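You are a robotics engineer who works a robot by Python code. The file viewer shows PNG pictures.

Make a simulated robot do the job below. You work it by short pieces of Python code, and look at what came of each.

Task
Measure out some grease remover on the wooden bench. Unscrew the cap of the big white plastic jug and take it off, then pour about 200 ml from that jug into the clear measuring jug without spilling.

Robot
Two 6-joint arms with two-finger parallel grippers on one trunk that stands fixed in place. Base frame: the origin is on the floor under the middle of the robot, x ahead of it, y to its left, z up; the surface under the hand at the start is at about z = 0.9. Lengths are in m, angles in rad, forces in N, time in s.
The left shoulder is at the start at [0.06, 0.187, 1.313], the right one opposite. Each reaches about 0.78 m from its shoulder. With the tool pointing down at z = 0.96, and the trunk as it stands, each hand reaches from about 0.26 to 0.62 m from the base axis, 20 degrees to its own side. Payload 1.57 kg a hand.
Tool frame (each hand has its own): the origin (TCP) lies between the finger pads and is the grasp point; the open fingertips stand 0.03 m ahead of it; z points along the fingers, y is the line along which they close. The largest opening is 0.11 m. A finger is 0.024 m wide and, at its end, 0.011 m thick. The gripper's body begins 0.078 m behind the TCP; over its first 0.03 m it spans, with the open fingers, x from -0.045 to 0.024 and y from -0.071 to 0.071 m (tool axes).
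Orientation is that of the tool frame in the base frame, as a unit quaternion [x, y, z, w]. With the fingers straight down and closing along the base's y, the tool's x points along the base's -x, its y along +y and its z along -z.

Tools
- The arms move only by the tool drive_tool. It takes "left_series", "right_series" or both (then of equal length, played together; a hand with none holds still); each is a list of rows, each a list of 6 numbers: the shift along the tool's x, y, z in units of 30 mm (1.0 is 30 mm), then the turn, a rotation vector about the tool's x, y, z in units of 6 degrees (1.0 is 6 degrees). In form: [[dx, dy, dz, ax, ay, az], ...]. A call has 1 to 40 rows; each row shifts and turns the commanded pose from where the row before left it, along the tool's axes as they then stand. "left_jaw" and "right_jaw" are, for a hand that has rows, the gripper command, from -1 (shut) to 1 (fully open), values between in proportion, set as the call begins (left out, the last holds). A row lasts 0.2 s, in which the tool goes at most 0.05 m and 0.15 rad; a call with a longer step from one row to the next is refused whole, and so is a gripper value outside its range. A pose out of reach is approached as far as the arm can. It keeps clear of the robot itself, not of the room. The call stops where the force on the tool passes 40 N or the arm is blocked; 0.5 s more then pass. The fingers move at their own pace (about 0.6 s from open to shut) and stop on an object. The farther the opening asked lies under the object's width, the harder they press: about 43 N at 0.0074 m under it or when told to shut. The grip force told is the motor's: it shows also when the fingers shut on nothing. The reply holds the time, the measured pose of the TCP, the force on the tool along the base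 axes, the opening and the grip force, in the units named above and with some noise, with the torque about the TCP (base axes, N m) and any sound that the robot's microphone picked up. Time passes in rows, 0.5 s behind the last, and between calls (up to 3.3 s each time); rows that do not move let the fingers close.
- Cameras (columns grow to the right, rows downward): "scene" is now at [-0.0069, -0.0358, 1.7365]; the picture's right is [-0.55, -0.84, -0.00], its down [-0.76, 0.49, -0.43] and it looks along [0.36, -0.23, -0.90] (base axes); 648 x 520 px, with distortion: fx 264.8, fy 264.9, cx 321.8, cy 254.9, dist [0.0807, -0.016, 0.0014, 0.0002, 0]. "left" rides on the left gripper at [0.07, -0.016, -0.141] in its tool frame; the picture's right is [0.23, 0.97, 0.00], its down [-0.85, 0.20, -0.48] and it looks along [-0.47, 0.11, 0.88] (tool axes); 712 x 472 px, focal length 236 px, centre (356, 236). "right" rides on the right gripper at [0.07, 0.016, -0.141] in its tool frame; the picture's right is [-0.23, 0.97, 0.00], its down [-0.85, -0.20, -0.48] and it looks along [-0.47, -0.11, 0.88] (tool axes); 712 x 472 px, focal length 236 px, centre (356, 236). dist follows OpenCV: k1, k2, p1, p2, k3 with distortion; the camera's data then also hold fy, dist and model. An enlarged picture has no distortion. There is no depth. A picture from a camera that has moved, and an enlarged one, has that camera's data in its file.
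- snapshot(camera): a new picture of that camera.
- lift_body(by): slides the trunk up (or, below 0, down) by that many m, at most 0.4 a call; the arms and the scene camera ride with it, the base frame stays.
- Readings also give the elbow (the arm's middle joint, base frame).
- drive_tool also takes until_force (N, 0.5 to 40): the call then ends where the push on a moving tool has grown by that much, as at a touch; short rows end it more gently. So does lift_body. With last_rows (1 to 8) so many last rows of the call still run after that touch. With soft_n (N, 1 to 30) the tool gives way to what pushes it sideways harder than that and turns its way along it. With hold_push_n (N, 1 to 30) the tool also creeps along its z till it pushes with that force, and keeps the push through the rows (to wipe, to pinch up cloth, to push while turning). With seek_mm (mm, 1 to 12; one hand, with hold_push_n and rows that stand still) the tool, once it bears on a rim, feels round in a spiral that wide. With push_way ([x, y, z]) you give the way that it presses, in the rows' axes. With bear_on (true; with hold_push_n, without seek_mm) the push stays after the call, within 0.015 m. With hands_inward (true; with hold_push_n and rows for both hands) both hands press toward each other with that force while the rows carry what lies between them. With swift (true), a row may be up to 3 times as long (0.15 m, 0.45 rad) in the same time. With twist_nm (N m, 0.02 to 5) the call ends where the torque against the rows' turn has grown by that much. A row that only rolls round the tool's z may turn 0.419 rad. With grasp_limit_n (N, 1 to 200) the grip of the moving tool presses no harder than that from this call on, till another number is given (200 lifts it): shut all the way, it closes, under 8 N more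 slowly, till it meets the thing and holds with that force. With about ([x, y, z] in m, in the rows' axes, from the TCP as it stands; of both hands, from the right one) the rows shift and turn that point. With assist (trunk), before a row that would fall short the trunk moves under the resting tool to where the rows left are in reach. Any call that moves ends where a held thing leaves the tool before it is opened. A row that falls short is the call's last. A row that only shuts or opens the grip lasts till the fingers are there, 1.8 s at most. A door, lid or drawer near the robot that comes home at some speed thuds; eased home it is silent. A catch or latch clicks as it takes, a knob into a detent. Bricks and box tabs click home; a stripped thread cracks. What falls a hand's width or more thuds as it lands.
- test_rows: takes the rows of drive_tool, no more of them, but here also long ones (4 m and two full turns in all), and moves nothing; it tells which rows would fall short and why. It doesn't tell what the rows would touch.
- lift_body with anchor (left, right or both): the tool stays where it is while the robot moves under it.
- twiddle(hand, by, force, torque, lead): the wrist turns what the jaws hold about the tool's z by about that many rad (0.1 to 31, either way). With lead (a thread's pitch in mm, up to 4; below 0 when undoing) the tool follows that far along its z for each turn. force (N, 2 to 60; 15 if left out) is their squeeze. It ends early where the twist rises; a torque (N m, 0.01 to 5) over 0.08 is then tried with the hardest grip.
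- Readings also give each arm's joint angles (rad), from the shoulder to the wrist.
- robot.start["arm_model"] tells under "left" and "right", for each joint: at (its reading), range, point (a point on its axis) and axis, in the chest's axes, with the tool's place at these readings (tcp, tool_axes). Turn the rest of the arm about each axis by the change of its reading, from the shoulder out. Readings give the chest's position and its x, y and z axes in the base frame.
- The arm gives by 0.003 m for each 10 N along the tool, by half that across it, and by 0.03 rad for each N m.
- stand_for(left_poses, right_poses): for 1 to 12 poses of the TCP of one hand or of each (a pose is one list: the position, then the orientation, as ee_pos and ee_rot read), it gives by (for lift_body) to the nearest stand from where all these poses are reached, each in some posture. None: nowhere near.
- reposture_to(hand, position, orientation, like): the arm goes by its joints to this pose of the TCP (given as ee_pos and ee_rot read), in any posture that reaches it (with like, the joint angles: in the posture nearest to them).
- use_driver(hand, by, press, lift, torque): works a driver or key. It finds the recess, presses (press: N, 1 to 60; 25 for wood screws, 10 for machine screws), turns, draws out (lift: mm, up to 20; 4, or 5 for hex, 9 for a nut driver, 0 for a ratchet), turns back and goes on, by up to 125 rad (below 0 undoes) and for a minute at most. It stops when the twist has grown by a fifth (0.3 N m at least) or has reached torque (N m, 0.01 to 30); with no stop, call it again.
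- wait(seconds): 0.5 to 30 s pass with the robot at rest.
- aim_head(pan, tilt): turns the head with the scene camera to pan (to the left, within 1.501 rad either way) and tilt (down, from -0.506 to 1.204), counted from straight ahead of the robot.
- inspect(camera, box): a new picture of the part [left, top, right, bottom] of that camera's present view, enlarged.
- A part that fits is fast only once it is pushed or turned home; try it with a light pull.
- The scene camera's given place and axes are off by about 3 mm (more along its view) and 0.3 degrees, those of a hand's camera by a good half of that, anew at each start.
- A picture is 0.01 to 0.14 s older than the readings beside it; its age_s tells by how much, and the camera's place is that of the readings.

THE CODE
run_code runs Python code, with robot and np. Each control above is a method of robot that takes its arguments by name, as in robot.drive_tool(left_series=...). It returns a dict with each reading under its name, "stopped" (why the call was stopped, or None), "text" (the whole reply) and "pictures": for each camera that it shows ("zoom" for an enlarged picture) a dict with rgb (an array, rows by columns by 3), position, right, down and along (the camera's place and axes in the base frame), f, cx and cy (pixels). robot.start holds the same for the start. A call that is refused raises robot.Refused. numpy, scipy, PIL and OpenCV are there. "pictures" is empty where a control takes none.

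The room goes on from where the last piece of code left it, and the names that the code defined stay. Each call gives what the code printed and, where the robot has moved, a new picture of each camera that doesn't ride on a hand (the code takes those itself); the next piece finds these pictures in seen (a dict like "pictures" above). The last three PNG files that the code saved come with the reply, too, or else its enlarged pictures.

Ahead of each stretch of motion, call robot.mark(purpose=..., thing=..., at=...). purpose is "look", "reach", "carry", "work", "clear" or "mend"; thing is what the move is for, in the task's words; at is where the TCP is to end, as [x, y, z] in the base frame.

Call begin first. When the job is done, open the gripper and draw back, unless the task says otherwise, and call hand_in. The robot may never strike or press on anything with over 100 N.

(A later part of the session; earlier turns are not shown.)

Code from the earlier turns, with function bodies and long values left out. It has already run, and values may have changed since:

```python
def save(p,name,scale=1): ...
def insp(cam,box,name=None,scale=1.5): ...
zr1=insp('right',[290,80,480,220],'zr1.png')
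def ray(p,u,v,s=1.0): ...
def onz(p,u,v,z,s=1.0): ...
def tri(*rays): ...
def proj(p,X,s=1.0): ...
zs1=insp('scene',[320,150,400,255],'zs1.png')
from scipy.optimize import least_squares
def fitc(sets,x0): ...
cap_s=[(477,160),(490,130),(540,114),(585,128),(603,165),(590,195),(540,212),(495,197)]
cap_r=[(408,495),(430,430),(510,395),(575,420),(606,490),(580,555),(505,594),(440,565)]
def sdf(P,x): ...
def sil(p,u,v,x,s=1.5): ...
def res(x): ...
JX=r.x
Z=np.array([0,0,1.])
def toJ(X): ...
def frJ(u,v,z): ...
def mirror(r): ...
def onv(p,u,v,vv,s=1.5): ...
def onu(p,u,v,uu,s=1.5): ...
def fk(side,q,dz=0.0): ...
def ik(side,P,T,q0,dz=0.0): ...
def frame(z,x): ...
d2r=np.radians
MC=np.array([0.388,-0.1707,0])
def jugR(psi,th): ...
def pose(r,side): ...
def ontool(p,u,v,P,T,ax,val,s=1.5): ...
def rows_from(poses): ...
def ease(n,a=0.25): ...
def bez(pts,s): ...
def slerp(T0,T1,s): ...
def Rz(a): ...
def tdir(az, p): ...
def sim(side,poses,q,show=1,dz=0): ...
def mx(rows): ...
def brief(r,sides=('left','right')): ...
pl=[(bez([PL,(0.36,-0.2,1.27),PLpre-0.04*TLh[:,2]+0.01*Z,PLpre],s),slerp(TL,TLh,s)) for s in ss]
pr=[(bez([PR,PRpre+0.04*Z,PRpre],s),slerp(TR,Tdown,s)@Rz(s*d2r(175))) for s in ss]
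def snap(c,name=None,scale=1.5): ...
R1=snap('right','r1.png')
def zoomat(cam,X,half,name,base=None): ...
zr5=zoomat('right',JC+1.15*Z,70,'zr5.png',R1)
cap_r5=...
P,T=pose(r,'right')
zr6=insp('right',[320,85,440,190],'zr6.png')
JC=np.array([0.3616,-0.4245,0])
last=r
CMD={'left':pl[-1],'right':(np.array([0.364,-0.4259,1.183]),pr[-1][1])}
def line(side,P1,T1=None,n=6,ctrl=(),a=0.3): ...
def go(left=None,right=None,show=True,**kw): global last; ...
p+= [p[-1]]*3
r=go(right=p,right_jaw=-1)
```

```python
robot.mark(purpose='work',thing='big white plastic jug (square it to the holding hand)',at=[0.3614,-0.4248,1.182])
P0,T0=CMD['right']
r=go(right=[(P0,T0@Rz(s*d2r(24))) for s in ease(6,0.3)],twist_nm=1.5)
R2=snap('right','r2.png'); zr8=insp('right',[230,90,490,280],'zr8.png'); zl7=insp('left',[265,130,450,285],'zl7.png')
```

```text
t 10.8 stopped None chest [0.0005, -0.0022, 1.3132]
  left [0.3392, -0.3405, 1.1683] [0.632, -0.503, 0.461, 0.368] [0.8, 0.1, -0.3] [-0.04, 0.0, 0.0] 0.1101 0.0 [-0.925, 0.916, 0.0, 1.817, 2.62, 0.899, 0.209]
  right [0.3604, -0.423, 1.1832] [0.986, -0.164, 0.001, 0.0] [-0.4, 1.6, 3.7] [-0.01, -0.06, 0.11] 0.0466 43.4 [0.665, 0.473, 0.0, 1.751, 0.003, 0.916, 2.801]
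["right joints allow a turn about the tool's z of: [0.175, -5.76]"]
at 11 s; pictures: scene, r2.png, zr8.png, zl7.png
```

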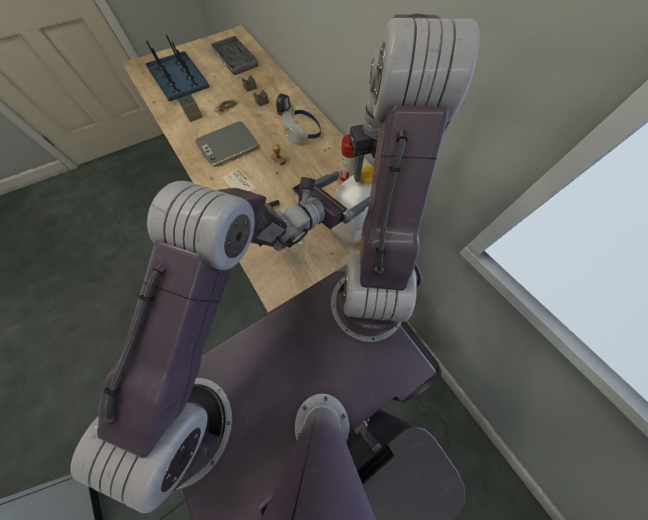

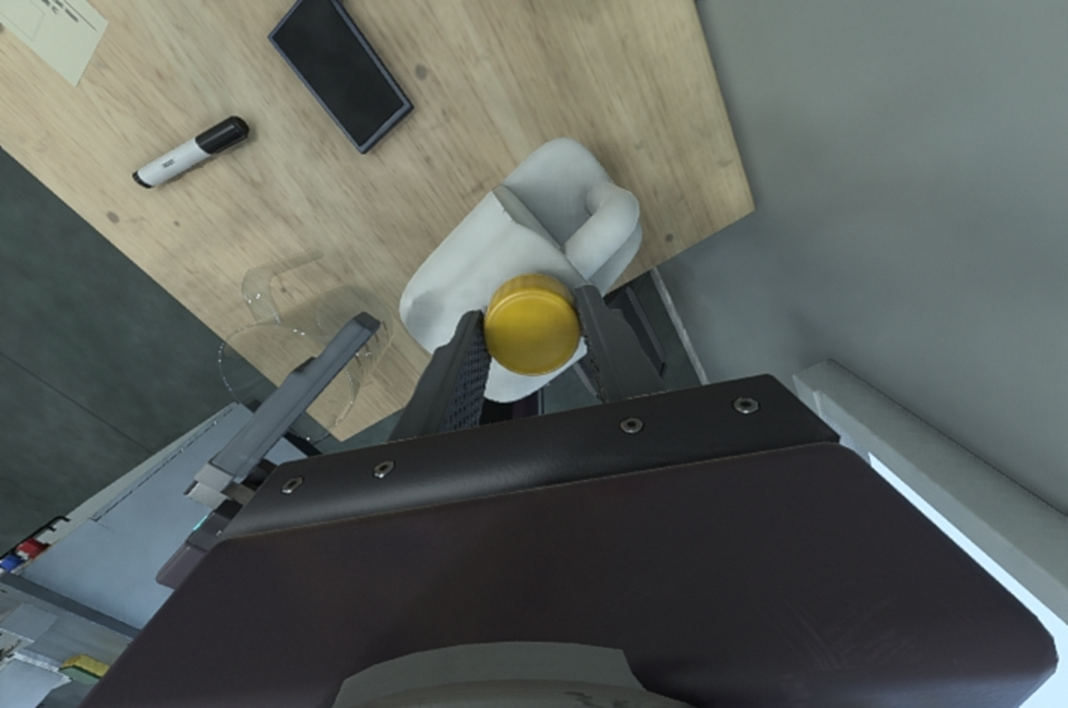

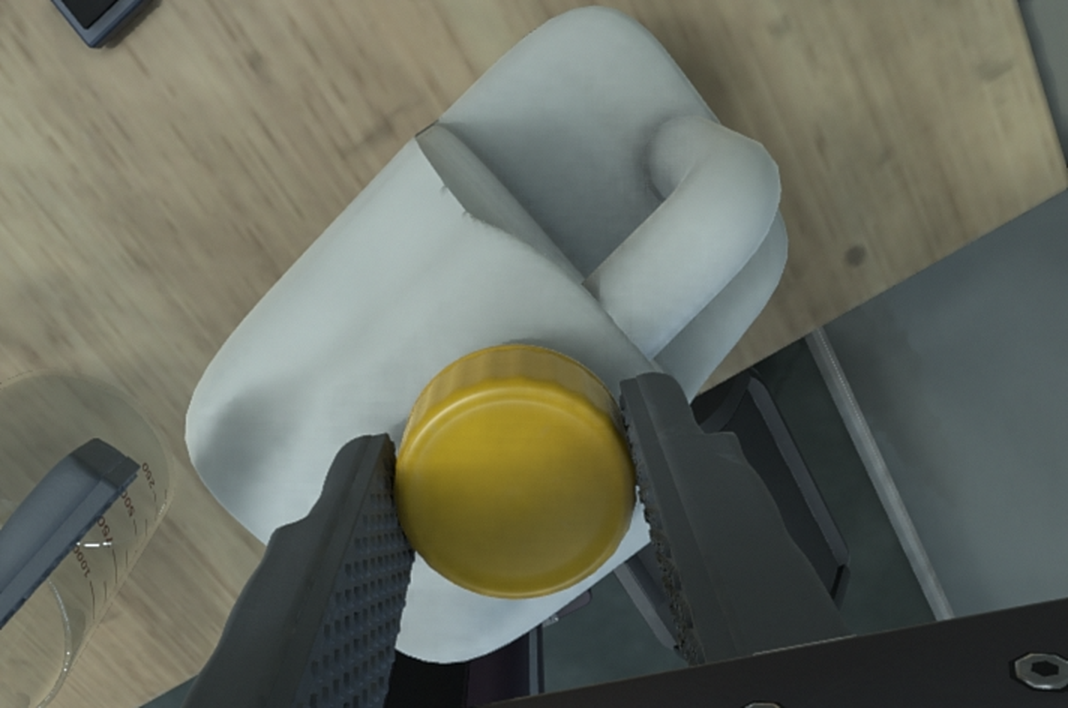

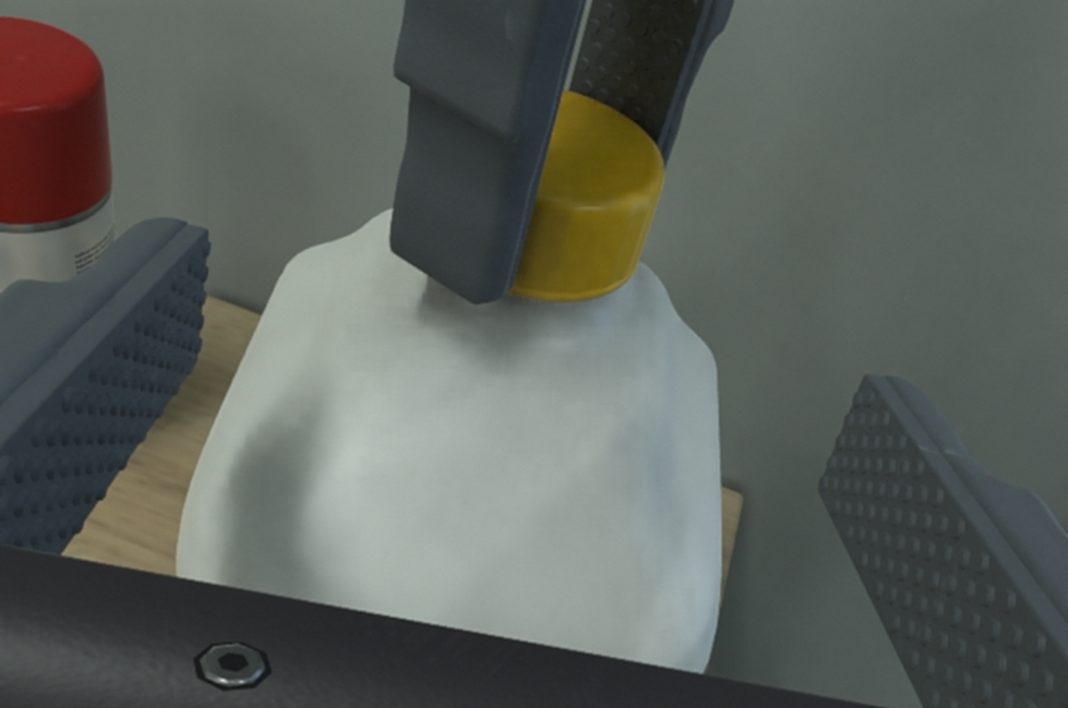

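```python
def fitplan(sets,x0):
    def f(x):
        xx=np.r_[x,JX[3:6]]
        return [sdf(onz(p,u,v,z,1.5),xx) for p,z,pts in sets for u,v in pts]
    r=least_squares(f,x0); return r.x[:2],np.degrees(r.x[2]),np.std(r.fun),np.mean(r.fun)
print('before top',fitplan([(zr5,1.104,[(385,3),(300,97),(215,190),(150,275),(128,345),(150,410),(190,452),(350,592),(440,631),(520,602),(620,530),(720,457)])],[0.36,-0.42,2.18]))
for z in (1.02,1.03,1.04):
  print(z,'before low',fitplan([(zr6,z,[(260,208),(340,128),(420,65),(505,37),(590,80),(650,155),(700,222),(812,395),(818,460),(780,545),(690,655)])],[0.36,-0.42,2.18]))
  print(z,'after low',fitplan([(zr8,z,[(450,108),(500,62),(550,20),(595,6),(650,35),(710,110),(787,245),(770,300),(700,385)])],[0.36,-0.42,1.8]))
print('after top',fitplan([(zr8,1.104,[(410,142),(340,213),(260,303),(205,375),(186,430),(205,487),(255,535),(450,663),(520,635),(600,565)])],[0.36,-0.42,1.8]))
zs7=insp('scene',[320,150,400,255],'zs7.png')
```

```text
before top (array([ 0.3616, -0.4236]), np.float64(124.43969563607507), np.float64(0.0007718170654424369), np.float64(-0.00014080549293524897))
1.02 before low (array([ 0.3611, -0.4248]), np.float64(124.28488325329911), np.float64(0.001357440987328307), np.float64(0.0006158881323379248))
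1.02 after low (array([ 0.3567, -0.4236]), np.float64(104.26826079876685), np.float64(0.001673674570200607), np.float64(0.000687900521129175))
1.03 before low (array([ 0.3618, -0.4223]), np.float64(123.1960725429397), np.float64(0.0010337494532361557), np.float64(1.9960678906596396e-06))
1.03 after low (array([ 0.3605, -0.4202]), np.float64(99.00005527384236), np.float64(0.0012272801965866231), np.float64(0.00013744083523954253))
1.04 before low (array([ 0.3623, -0.4199]), np.float64(122.17673117669592), np.float64(0.0013551064885557692), np.float64(-0.0005579579622357084))
1.04 after low (array([ 0.3629, -0.4177]), np.float64(96.43510948689301), np.float64(0.0014091492666423572), np.float64(-0.00048106992439306853))
after top (array([ 0.3598, -0.4205]), np.float64(101.69300993330718), np.float64(0.000998099203391371), np.float64(-0.0004070749627979781))
at 11 s; pictures: zs7.png
```

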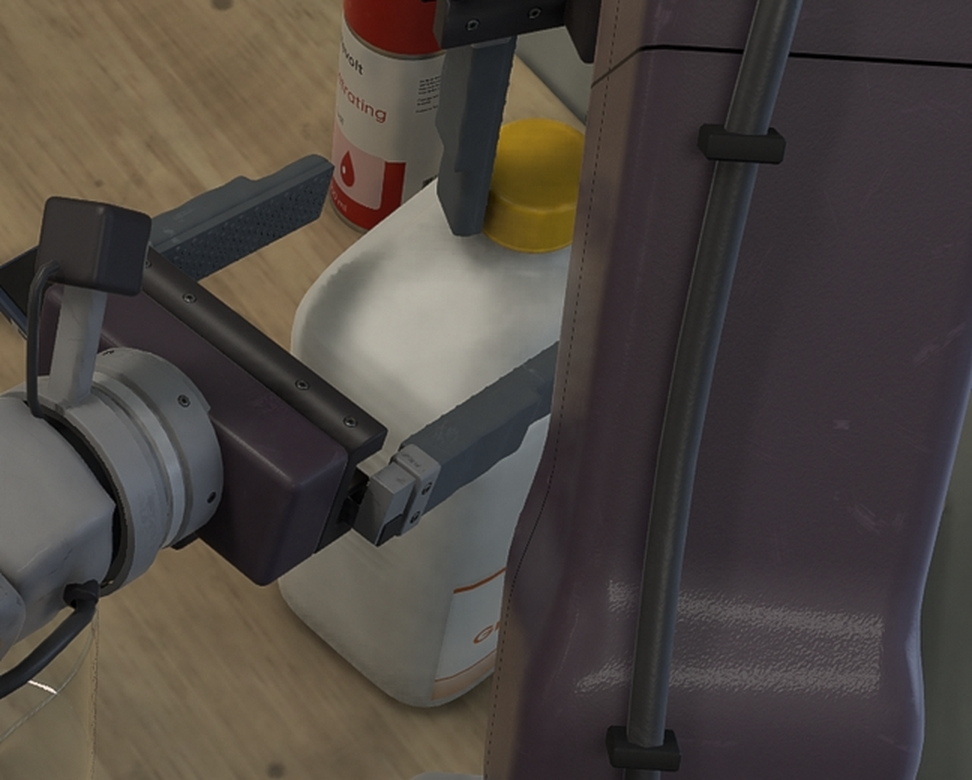

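```python
PSI=102.3; JC=np.array([0.360,-0.4225,0])
U=np.array([np.cos(d2r(PSI)),np.sin(d2r(PSI)),0]); V=np.cross(Z,U)
TLh=tdir(PSI-180,13)
PLh=JC+0.0*U+1.117*Z-0.03*TLh[:,2]+0.012*TLh[:,0]
p=line('left',PLh,TLh,n=8,ctrl=[PLh+0.015*U+0.015*Z])
sim('left',p,last['left_joint angles'],8)
print(robot.test_rows(left_series=rows_from(p))['text'], toJ(PLh-0.078*TLh[:,2]-0.045*TLh[:,0]))
robot.mark(purpose='reach',thing='big white plastic jug (hold it against the twist)',at=PLh.tolist())
r=go(left=p,until_force=6)
zl8=insp('left',[235,120,480,310],'zl8.png'); zr9=insp('right',[200,110,460,300],'zr9.png')
```

```text
0 [ 0.3421 -0.3422  1.1672] [-0.92  0.92  1.8   2.62  0.88  0.22] 0.0 wrist [ 0.29  -0.117  1.242]
8 [ 0.3543 -0.3966  1.1354] [-0.97  1.17  1.46  2.64  0.88  0.24] 0.0 wrist [ 0.304 -0.165  1.19 ]
every row is in reach [ 0.1127 -0.      1.1091]
t 13.9 stopped None chest [0.0005, -0.0025, 1.3132]
  left [0.3517, -0.3958, 1.1379] [0.608, -0.492, 0.485, 0.391] [0.1, -0.1, 0.5] [0.01, -0.01, 0.02] 0.1101 0.1 [-0.967, 1.159, 0.0, 1.484, 2.644, 0.892, 0.234]
  right [0.3604, -0.4231, 1.1832] [0.986, -0.165, 0.002, -0.001] [-0.3, 1.3, 2.8] [-0.03, -0.03, 0.12] 0.0466 43.0 [0.665, 0.473, 0.0, 1.751, 0.003, 0.916, 2.806]
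["left joints allow a turn about the tool's z of: [3.142, -2.793]"]
at 14 s; pictures: scene, zl8.png, zr9.png
```

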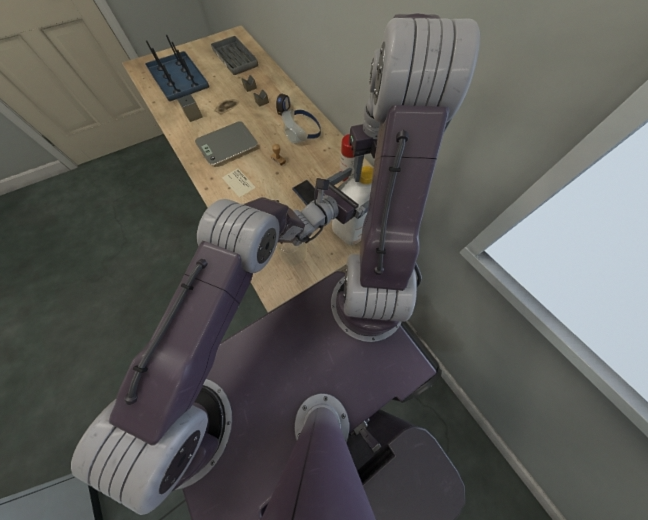

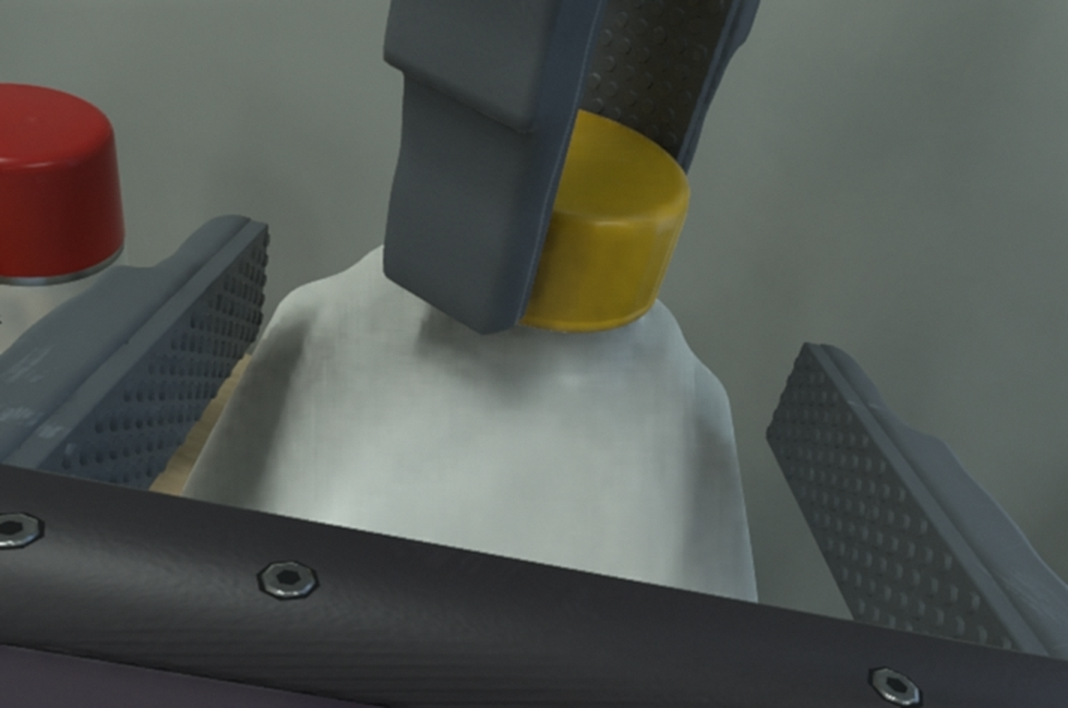

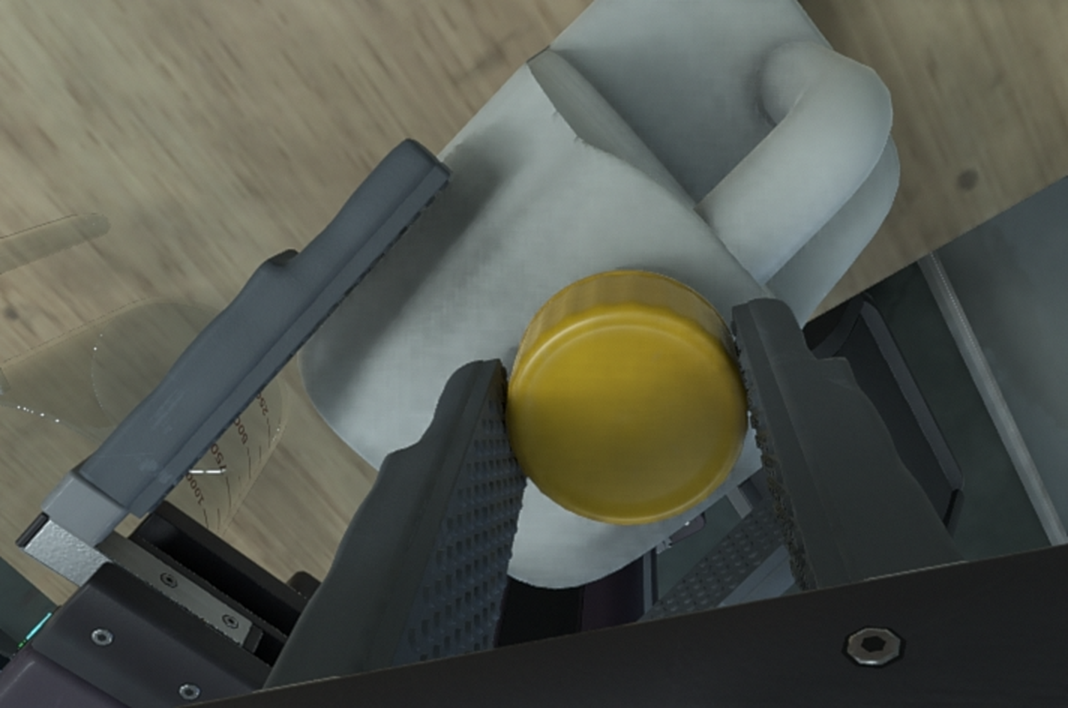

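```python
p=line('left',PLh+[0.002,0,-0.003],n=1); p+=[p[-1]]*3
r=go(left=p,left_jaw=0.5,grasp_limit_n=22)
zl8=insp('left',[235,120,480,310],'zl8.png'); zr9=insp('right',[200,110,460,300],'zr9.png')
```

```text
t 15.3 stopped None chest [0.0, -0.0018, 1.3133]
  left [0.3549, -0.3972, 1.1387] [0.605, -0.488, 0.49, 0.394] [-0.3, -0.8, 8.8] [-0.27, -0.03, -0.03] 0.0879 14.3 [-0.965, 1.171, 0.0, 1.468, 2.648, 0.904, 0.234]
  right [0.3606, -0.4231, 1.1832] [0.986, -0.166, 0.002, -0.001] [3.0, 0.7, 2.6] [-0.03, -0.01, 0.01] 0.0466 42.8 [0.665, 0.475, 0.0, 1.747, 0.003, 0.916, 2.806]
["left joints allow a turn about the tool's z of: [3.142, -2.793]"]
at 15 s; pictures: scene, zl8.png, zr9.png
```

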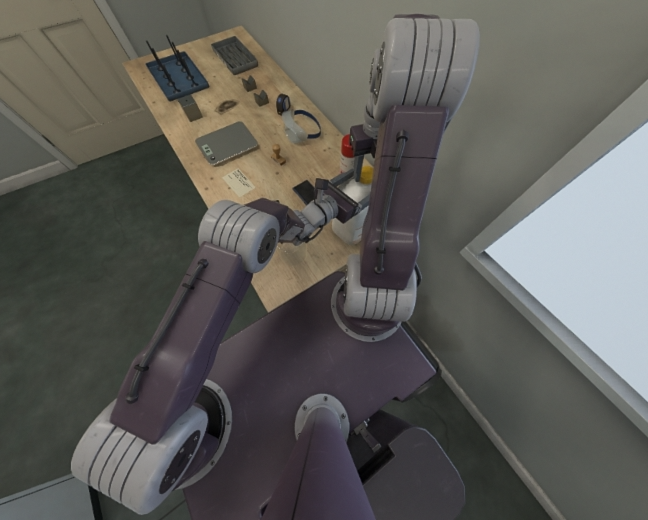

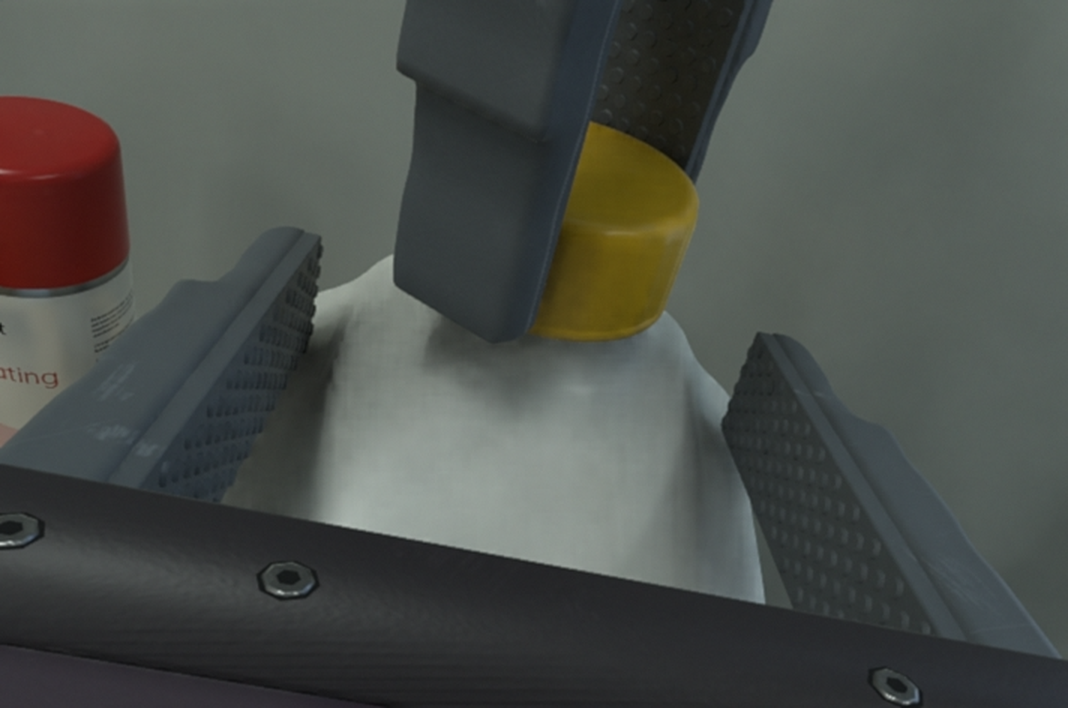

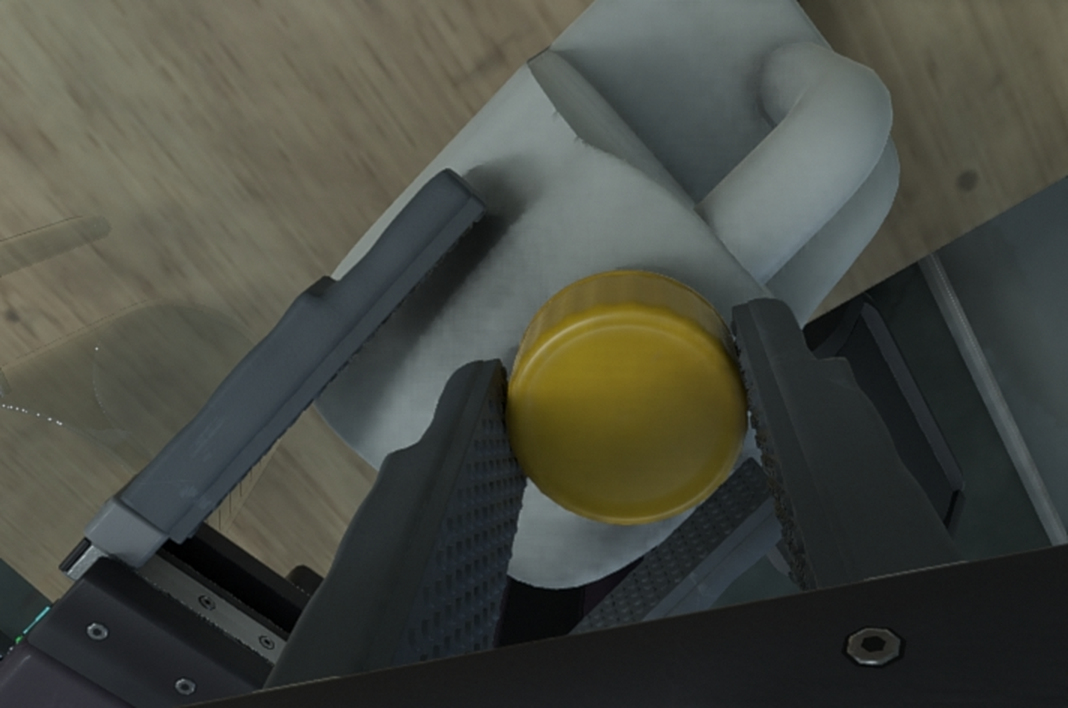

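```python
robot.mark(purpose='work',thing='cap of the big white plastic jug (unscrew)',at=[0.3608,-0.4238,1.186])
pL=line('left',CMD['left'][0]-0.005*Z,n=3)
P0,T0=CMD['right']; Pc=np.array([0.3612,-0.4238,1.1828])
pR=[(P0+(Pc-P0)*s,T0) for s in np.linspace(0,1,4)]+[(Pc+Z*0.003*s*50/360,T0@Rz(-s*d2r(50))) for s in ease(9,0.3)[1:]]
print(mx(rows_from(pR)))
r=go(left=pL,right=pR)
zl8=insp('left',[235,120,480,310],'zl8.png'); zr9=insp('right',[200,110,460,300],'zr9.png')
```

```text
(np.float64(0.0004320493798939471), np.float64(0.13778915147323662))
t 18.1 stopped None chest [0.001, -0.0012, 1.313]
  left [0.3544, -0.397, 1.1392] [0.6, -0.485, 0.497, 0.399] [-3.6, 1.9, 17.7] [-0.47, -0.02, 0.09] 0.0858 16.9 [-0.965, 1.182, 0.0, 1.468, 2.658, 0.932, 0.223]
  right [0.3603, -0.4229, 1.1823] [0.964, 0.265, 0.003, 0.001] [5.2, -2.7, -0.9] [-0.01, 0.03, -0.06] 0.0466 43.1 [0.667, 0.473, 0.0, 1.749, 0.003, 0.916, 1.937]
["left joints allow a turn about the tool's z of: [3.142, -2.793]", "right joints allow a turn about the tool's z of: [1.047, -4.887]"]
at 18 s; pictures: scene, zl8.png, zr9.png
```

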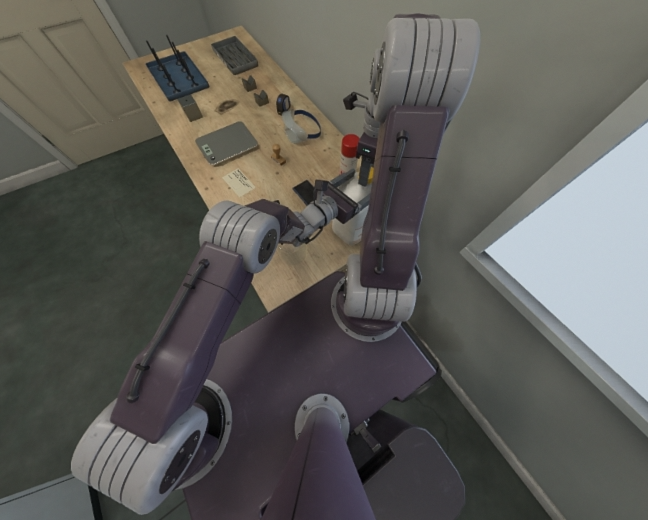

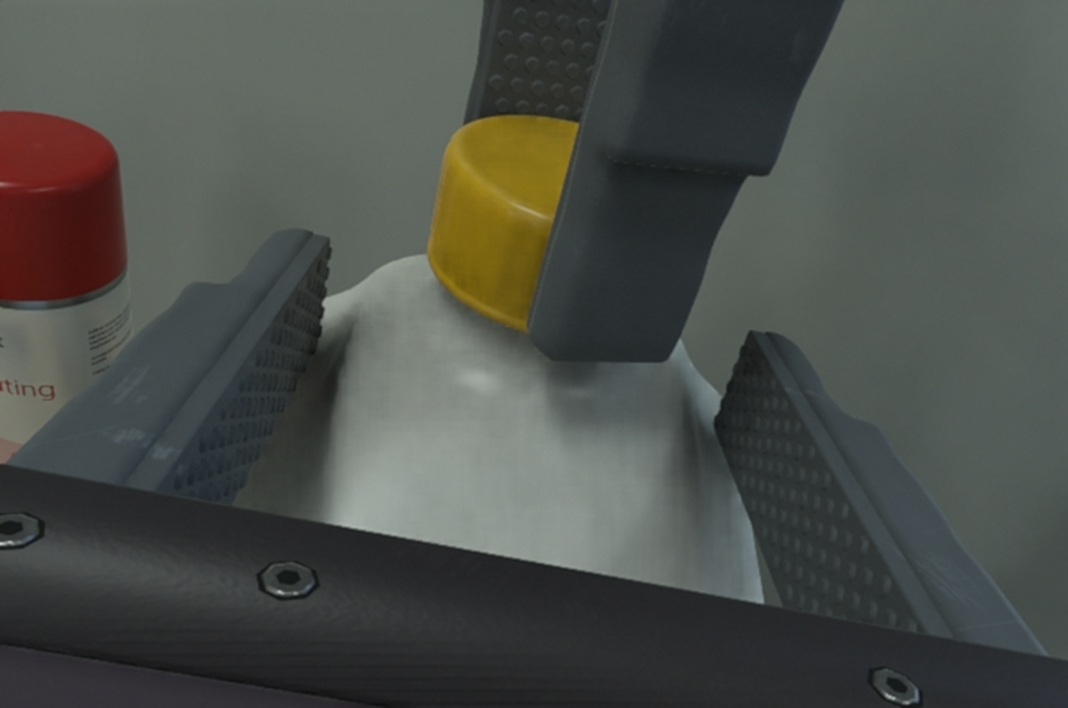

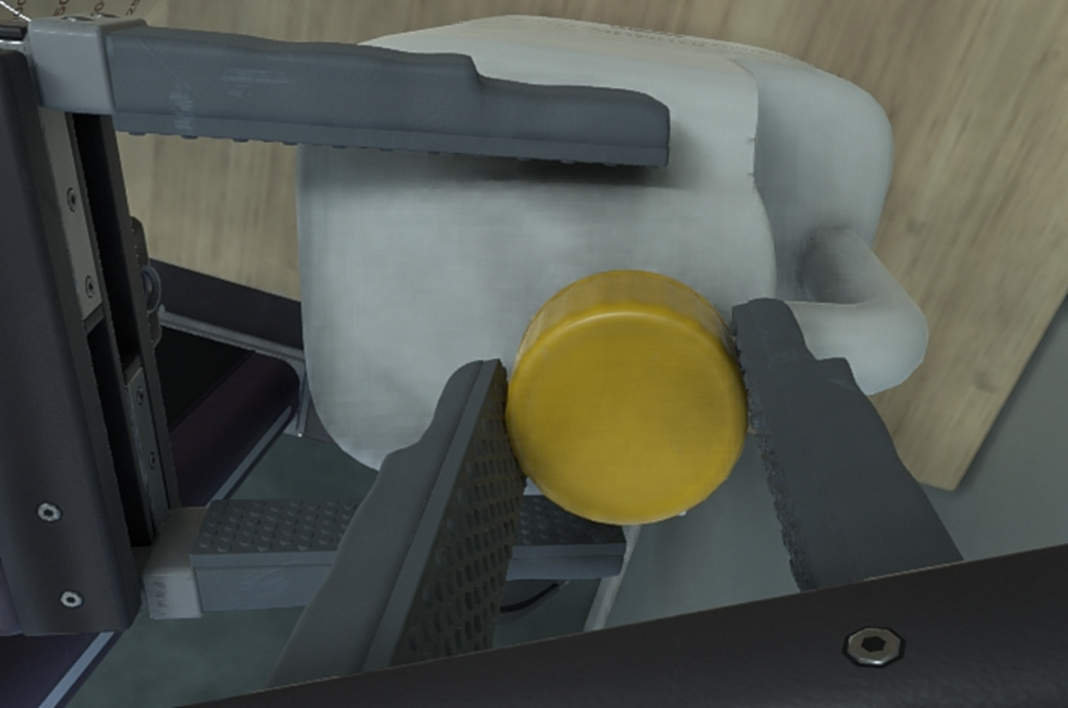

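```python
P0,T0=CMD['right']; A=4.7
def unscrew(n): return [(P0+Z*0.0032*s*A/6.283,T0@Rz(-s*A)) for s in ease(n,0.08)]
try:
    r=go(right=unscrew(16))
except robot.Refused as e:
    print('refused',e); r=go(right=unscrew(35))
zl8=insp('left',[235,120,480,310],'zl8.png'); zr9=insp('right',[200,90,460,280],'zr9.png')
```

```text
t 21.6 stopped None chest [-0.0012, -0.0009, 1.3123]
  left [0.3544, -0.3969, 1.1392] [0.6, -0.485, 0.497, 0.399] [-0.8, 3.1, 17.3] [-0.44, 0.04, -0.02] 0.0858 16.4 [-0.963, 1.183, 0.0, 1.464, 2.653, 0.93, 0.227]
  right [0.3588, -0.4233, 1.1875] [0.865, -0.502, 0.003, 0.002] [1.9, -3.3, 0.4] [-0.11, -0.11, -0.04] 0.0466 43.4 [0.663, 0.461, 0.0, 1.749, -0.005, 0.925, -2.749]
["right joints allow a turn about the tool's z of: [5.76, -0.175]"]
at 22 s; pictures: scene, zl8.png, zr9.png
```

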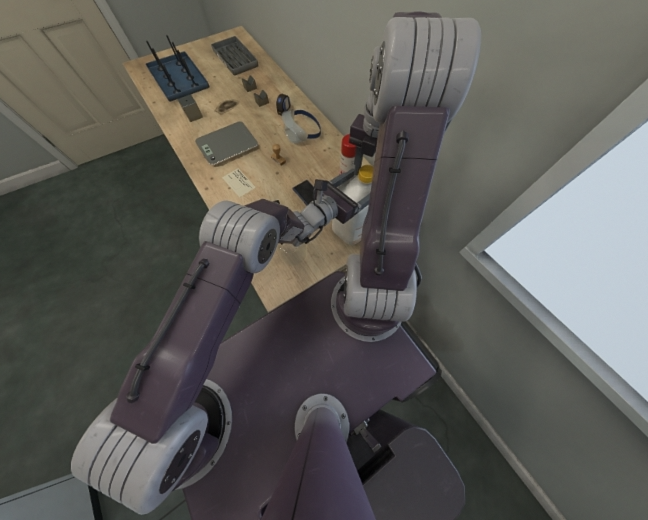

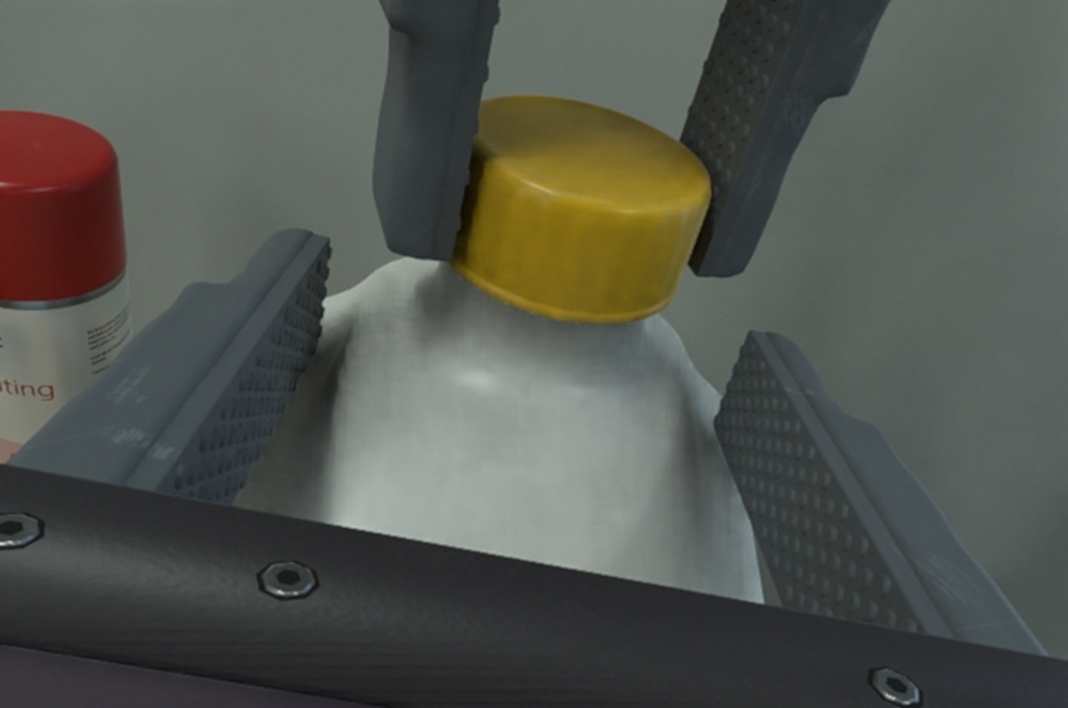

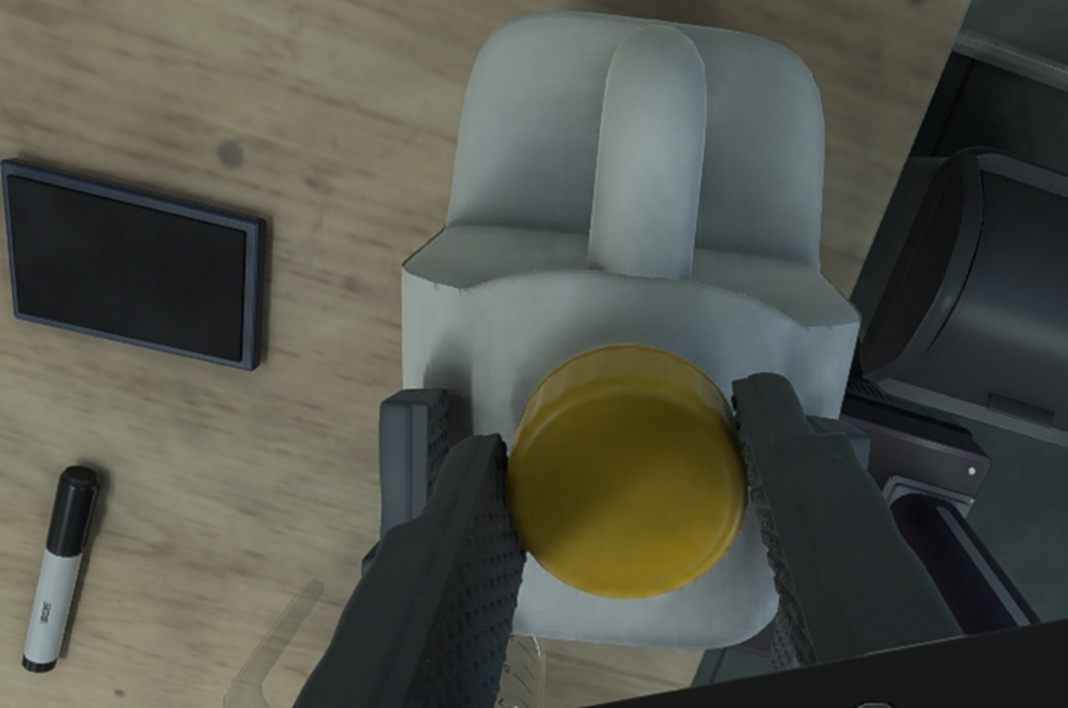

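```python
zr10=zr9
P0,T0=CMD['right']
robot.mark(purpose='work',thing='cap of the big white plastic jug (take it off)',at=(P0+0.04*Z).tolist())
r=go(right=line('right',P0+0.04*Z,n=10,a=0.4),until_force=5)
zl8=insp('left',[235,80,480,270],'zl8.png')
```

```text
t 24.9 stopped None chest [-0.0004, 0.0008, 1.3138]
  left [0.3544, -0.397, 1.1392] [0.599, -0.485, 0.496, 0.4] [0.0, 0.5, 17.4] [-0.47, -0.04, 0.0] 0.0858 16.7 [-0.963, 1.185, 0.0, 1.459, 2.653, 0.929, 0.229]
  right [0.3589, -0.4229, 1.226] [0.867, -0.497, 0.003, 0.001] [0.8, 0.4, 0.1] [0.02, 0.03, 0.01] 0.0466 43.4 [0.665, 0.408, 0.0, 1.669, -0.003, 1.061, -2.763]
["right joints allow a turn about the tool's z of: [5.76, -0.175]"]
at 25 s; pictures: scene, zl8.png
```

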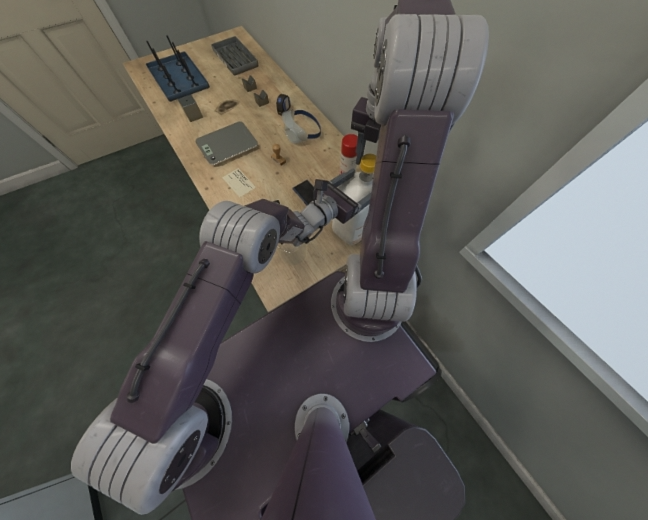

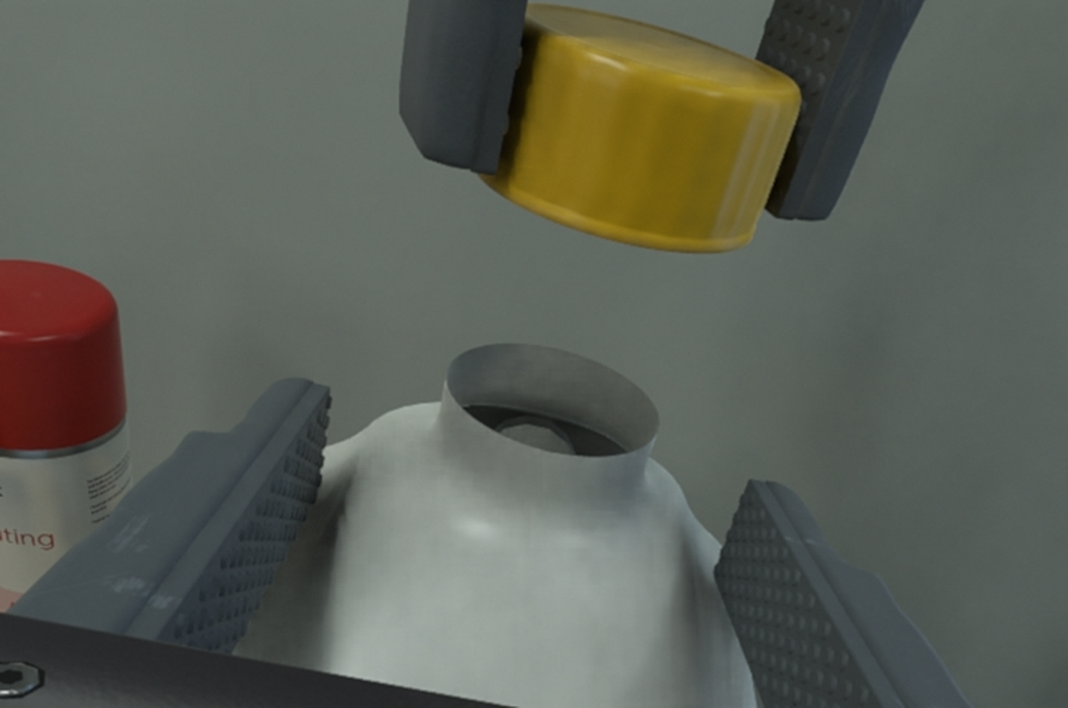

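```python
zl9=zl8
m_l=[(446,378),(460,353),(505,343),(560,351),(620,378),(655,408),(658,430),(635,451),(590,457),(530,445),(475,418)]
def f(x):
    return [np.hypot(*(onz(zl9,u,v,x[2],1.5)[:2]-x[:2]))-x[3] for u,v in m_l]+[(x[1]+0.423)*1.0]
print(least_squares(f,[0.36,-0.42,1.155,0.02]).x)
# gripper as points in the tool frame
def boxpts(x,y,z,n=5):
    g=np.meshgrid(*[np.linspace(a,b,n) for a,b in (x,y,z)]); return np.stack([a.ravel() for a in g],1)
def grip_pts(gap,side='right'):
    sy=1 if side=='right' else -1
    a=np.linspace(0,2*np.pi,12,endpoint=False)
    cyl=np.array([[0.042*np.cos(t),0.042*np.sin(t),z] for t in a for z in np.linspace(-0.28,-0.125,6)])
    return np.vstack([boxpts((-0.045,0.024),(-0.06,0.06),(-0.125,-0.078),7),boxpts((-0.012,0.012),(gap/2,gap/2+0.016),(-0.078,0.03),4),boxpts((-0.012,0.012),(-gap/2-0.016,-gap/2),(-0.078,0.03),4),boxpts((0.05,0.098),(sy*0.016-0.02,sy*0.016+0.02),(-0.175,-0.132),3),cyl])
HD=np.array([np.cos(d2r(-27)),np.sin(d2r(-27)),0])
def d_cyl(X,c,rad,top):
    a=np.hypot(X[:,0]-c[0],X[:,1]-c[1])-rad; b=X[:,2]-top
    return np.hypot(np.maximum(a,0),np.maximum(b,0))+np.minimum(np.maximum(a,b),0)
def clear_of(X):
    a=sdf(X,np.r_[JC[:2],d2r(PSI),JX[3:6]]); J=toJ(X); top=np.where(J[:,0]<-0.023,1.035,1.125); b=X[:,2]-top
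    dj=np.hypot(np.maximum(a,0),np.maximum(b,0))+np.minimum(np.maximum(a,b),0)
    dh=np.minimum(d_cyl(X,frJ(-0.072,0,0),0.013,1.125),d_cyl(X,frJ(-0.045,0,0),0.013,1.14))
    return dict(jug=min(dj.min(),d_cyl(X,JC,0.025,1.16).min()),handle=dh.min(),cup=min(d_cyl(X,MC,0.06,1.047).min(),d_cyl(X,MC+0.085*HD,0.013,1.045).min(),d_cyl(X,MC-0.06*HD,0.013,1.05).min()),can=d_cyl(X,[0.563,-0.529],0.034,1.075).min(),wall=(X[:,1]+0.652).min())
GP=grip_pts(0.062)
for name,xs,ys in [('corner',np.arange(0.285,0.46,0.01),np.arange(-0.60,-0.5,0.01)),('mid',np.arange(0.29,0.5,0.01),np.arange(-0.33,-0.24,0.01)),('far',np.arange(0.45,0.52,0.01),np.arange(-0.47,-0.33,0.01))]:
    out=[]
    for x in xs:
        for y in ys:
            if np.hypot(x-0.06,y+0.187)>0.505: continue
            for az in range(0,360,15):
                X=GP@tdir(az,90).T+[x,y,0.933]; c=clear_of(X); out.append((min(c.values()),x,y,az))
    out.sort(reverse=True); print(name); print(np.array(out[:8]))
```

```text
[ 0.3575 -0.423   1.1573  0.0209]
corner
[[  0.03     0.285   -0.57    90.    ]
 [  0.027    0.295   -0.58    90.    ]
 [  0.027    0.285   -0.58    90.    ]
 [  0.026    0.295   -0.57    90.    ]
 [  0.0247   0.285   -0.56    90.    ]
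 [  0.024    0.295   -0.56    90.    ]
 [  0.023    0.315   -0.57   105.    ]
 [  0.0224   0.285   -0.56    15.    ]]
mid
[[  0.0436   0.49    -0.33    15.    ]
 [  0.0408   0.49    -0.33    30.    ]
 [  0.0408   0.49    -0.32    15.    ]
 [  0.0373   0.49    -0.32    45.    ]
 [  0.0368   0.49    -0.32    30.    ]
 [  0.0365   0.49    -0.3    285.    ]
 [  0.0364   0.48    -0.32    15.    ]
 [  0.0356   0.49    -0.32   165.    ]]
far
[[ 0.0678  0.52   -0.34   15.    ]
 [ 0.0672  0.52   -0.35   15.    ]
 [ 0.0649  0.52   -0.36   15.    ]
 [ 0.062   0.52   -0.34   30.    ]
 [ 0.062   0.52   -0.37   15.    ]
 [ 0.0605  0.51   -0.34   15.    ]
 [ 0.0599  0.52   -0.38   15.    ]
 [ 0.0585  0.52   -0.34    0.    ]]
at 25 s; pictures: none, as the robot has not moved
```

```python
print('edge',[onz(R1,u,v,0.9,1.5) for u,v in [(712,288),(739,5)]],[onz(R2,u,v,0.9,1.5) for u,v in [(755,210),(697,3)]])
def smooth(t,a,b): x=np.clip((t-a)/(b-a),0,1); return x*x*(3-2*x)
def trap(t,a,b,e=0.15):
    x=np.clip((t-a)/(b-a),0,1); return np.interp(x,np.linspace(0,1,201),ease(200,e))
n=36; ts=np.linspace(0,1,n+1)
P0,T0=CMD['right']; az0=np.degrees(np.arctan2(T0[1,0],T0[0,0]))%360; print(az0)
CAPP=np.array([0.296,-0.571,0.944]); AZC=93
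pR=[]
for t in ts:
    P=bez([P0,[0.30,-0.56,1.24],[0.285,-0.565,1.20],[0.296,-0.571,1.08],CAPP],trap(t,0,1,0.2))
    pR.append((P,T0@Rz(d2r(az0-AZC)*trap(t,0,0.8,0.12))))
PL0,TL0=CMD['left']; PW=np.array([0.41,-0.015,1.025]); TW=tdir(-98,15)
pL=[]
for t in ts:
    s=trap(t,0.06,0.8,0.25)
    P=bez([PL0+0.014*Z,[0.33,-0.29,1.19],[0.39,0.02,1.20],PW],s)-0.014*Z*(1-smooth(t,0,0.09))
    pL.append((P,slerp(TL0,TW,s)))
sim('left',pL,last['left_joint angles'],6); sim('right',pR,last['right_joint angles'],6)
for i in range(0,n+1,2):
    XL=grip_pts(0.11,'left')@pL[i][1].T+pL[i][0]; XR=grip_pts(0.047)@pR[i][1].T+pR[i][0]
    cl,cr=clear_of(XL),clear_of(XR)
    print(i,'L',{k:round(float(cl[k]),3) for k in('jug','cup')},'R',{k:round(float(cr[k]),3) for k in('jug','handle','wall')},round(np.linalg.norm(XL[:,None]-XR[None],axis=2).min(),3))
print(mx(rows_from(pL)),mx(rows_from(pR)),robot.test_rows(left_series=rows_from(pL),right_series=rows_from(pR))['text'])
```

```text
edge [array([ 0.2507, -0.6465,  0.9   ]), array([ 0.533 , -0.6451,  0.9   ])] [array([ 0.251 , -0.6442,  0.9   ]), array([ 0.4502, -0.6477,  0.9   ])]
300.2901637114869
0 [ 0.3563 -0.3966  1.1274] [-0.96  1.2   1.44  2.64  0.89  0.24] 0.0 wrist [ 0.306 -0.165  1.182]
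6 [ 0.3527 -0.3771  1.1491] [-0.93  1.1   1.57  2.59  0.93  0.24] 0.0 wrist [ 0.307 -0.145  1.204]
12 [ 0.3537 -0.2466  1.1716] [-0.64  0.9   2.01  2.25  1.18  0.19] 0.0 wrist [ 0.33  -0.012  1.229]
18 [ 0.3774 -0.0918  1.1514] [-0.13  0.94  2.05  1.66  1.31  0.15] 0.0 wrist [0.379 0.144 1.211]
24 [ 0.404  -0.0133  1.0664] [0.09 1.27 1.65 1.32 1.36 0.22] 0.0 wrist [0.43  0.22  1.129]
30 [ 0.41  -0.015  1.025] [0.08 1.42 1.47 1.29 1.37 0.25] 0.0 wrist [0.443 0.217 1.088]
36 [ 0.41  -0.015  1.025] [0.08 1.42 1.47 1.29 1.37 0.25] 0.0 wrist [0.443 0.217 1.088]
0 [ 0.3612 -0.4238  1.2256] [ 0.67  0.42  1.66  0.    1.07 -2.77] 0.0 wrist [ 0.361 -0.424  1.469]
6 [ 0.342  -0.4655  1.2281] [ 0.78  0.46  1.58  0.    1.1  -2.27] 0.0 wrist [ 0.342 -0.466  1.471]
12 [ 0.3113 -0.5278  1.2127] [ 0.94  0.57  1.46  0.    1.12 -1.57] 0.0 wrist [ 0.311 -0.528  1.456]
18 [ 0.2969 -0.5568  1.1656] [ 1.    0.69  1.44  0.    1.01 -0.78] 0.0 wrist [ 0.297 -0.557  1.409]
24 [ 0.2939 -0.5676  1.0888] [1.02 0.85 1.46 0.   0.83 0.06] 0.0 wrist [ 0.294 -0.568  1.332]
30 [ 0.2956 -0.5707  0.9903] [1.02 1.1  1.39 0.   0.65 0.5 ] 0.0 wrist [ 0.296 -0.571  1.233]
36 [ 0.296 -0.571  0.944] [1.02 1.23 1.31 0.   0.6  0.5 ] 0.0 wrist [ 0.296 -0.571  1.187]
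0 L {'jug': -0.006, 'cup': 0.069} R {'jug': 0.036, 'handle': 0.058, 'wall': 0.125} 0.06
2 L {'jug': -0.006, 'cup': 0.078} R {'jug': 0.036, 'handle': 0.059, 'wall': 0.119} 0.054
4 L {'jug': -0.0, 'cup': 0.083} R {'jug': 0.037, 'handle': 0.058, 'wall': 0.105} 0.049
6 L {'jug': 0.006, 'cup': 0.086} R {'jug': 0.039, 'handle': 0.058, 'wall': 0.088} 0.054
8 L {'jug': 0.014, 'cup': 0.088} R {'jug': 0.054, 'handle': 0.058, 'wall': 0.069} 0.083
10 L {'jug': 0.029, 'cup': 0.094} R {'jug': 0.066, 'handle': 0.067, 'wall': 0.06} 0.139
12 L {'jug': 0.074, 'cup': 0.097} R {'jug': 0.07, 'handle': 0.073, 'wall': 0.062} 0.204
14 L {'jug': 0.126, 'cup': 0.099} R {'jug': 0.072, 'handle': 0.069, 'wall': 0.047} 0.263
16 L {'jug': 0.175, 'cup': 0.097} R {'jug': 0.076, 'handle': 0.062, 'wall': 0.041} 0.329
18 L {'jug': 0.218, 'cup': 0.084} R {'jug': 0.082, 'handle': 0.052, 'wall': 0.027} 0.381
20 L {'jug': 0.255, 'cup': 0.078} R {'jug': 0.082, 'handle': 0.052, 'wall': 0.016} 0.425
22 L {'jug': 0.281, 'cup': 0.079} R {'jug': 0.059, 'handle': 0.056, 'wall': 0.013} 0.449
24 L {'jug': 0.293, 'cup': 0.081} R {'jug': 0.039, 'handle': 0.054, 'wall': 0.016} 0.455
26 L {'jug': 0.293, 'cup': 0.078} R {'jug': 0.039, 'handle': 0.037, 'wall': 0.026} 0.454
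28 L {'jug': 0.291, 'cup': 0.077} R {'jug': 0.034, 'handle': 0.036, 'wall': 0.033} 0.45
30 L {'jug': 0.291, 'cup': 0.077} R {'jug': 0.034, 'handle': 0.03, 'wall': 0.033} 0.443
32 L {'jug': 0.291, 'cup': 0.077} R {'jug': 0.034, 'handle': 0.03, 'wall': 0.033} 0.438
34 L {'jug': 0.291, 'cup': 0.077} R {'jug': 0.033, 'handle': 0.03, 'wall': 0.033} 0.436
36 L {'jug': 0.291, 'cup': 0.077} R {'jug': 0.033, 'handle': 0.03, 'wall': 0.033} 0.435
(np.float64(0.027464945519919595), np.float64(0.01781778189755893)) (np.float64(0.017479090997973814), np.float64(0.14275157290733637)) every row is in reach
at 25 s; pictures: scene
```

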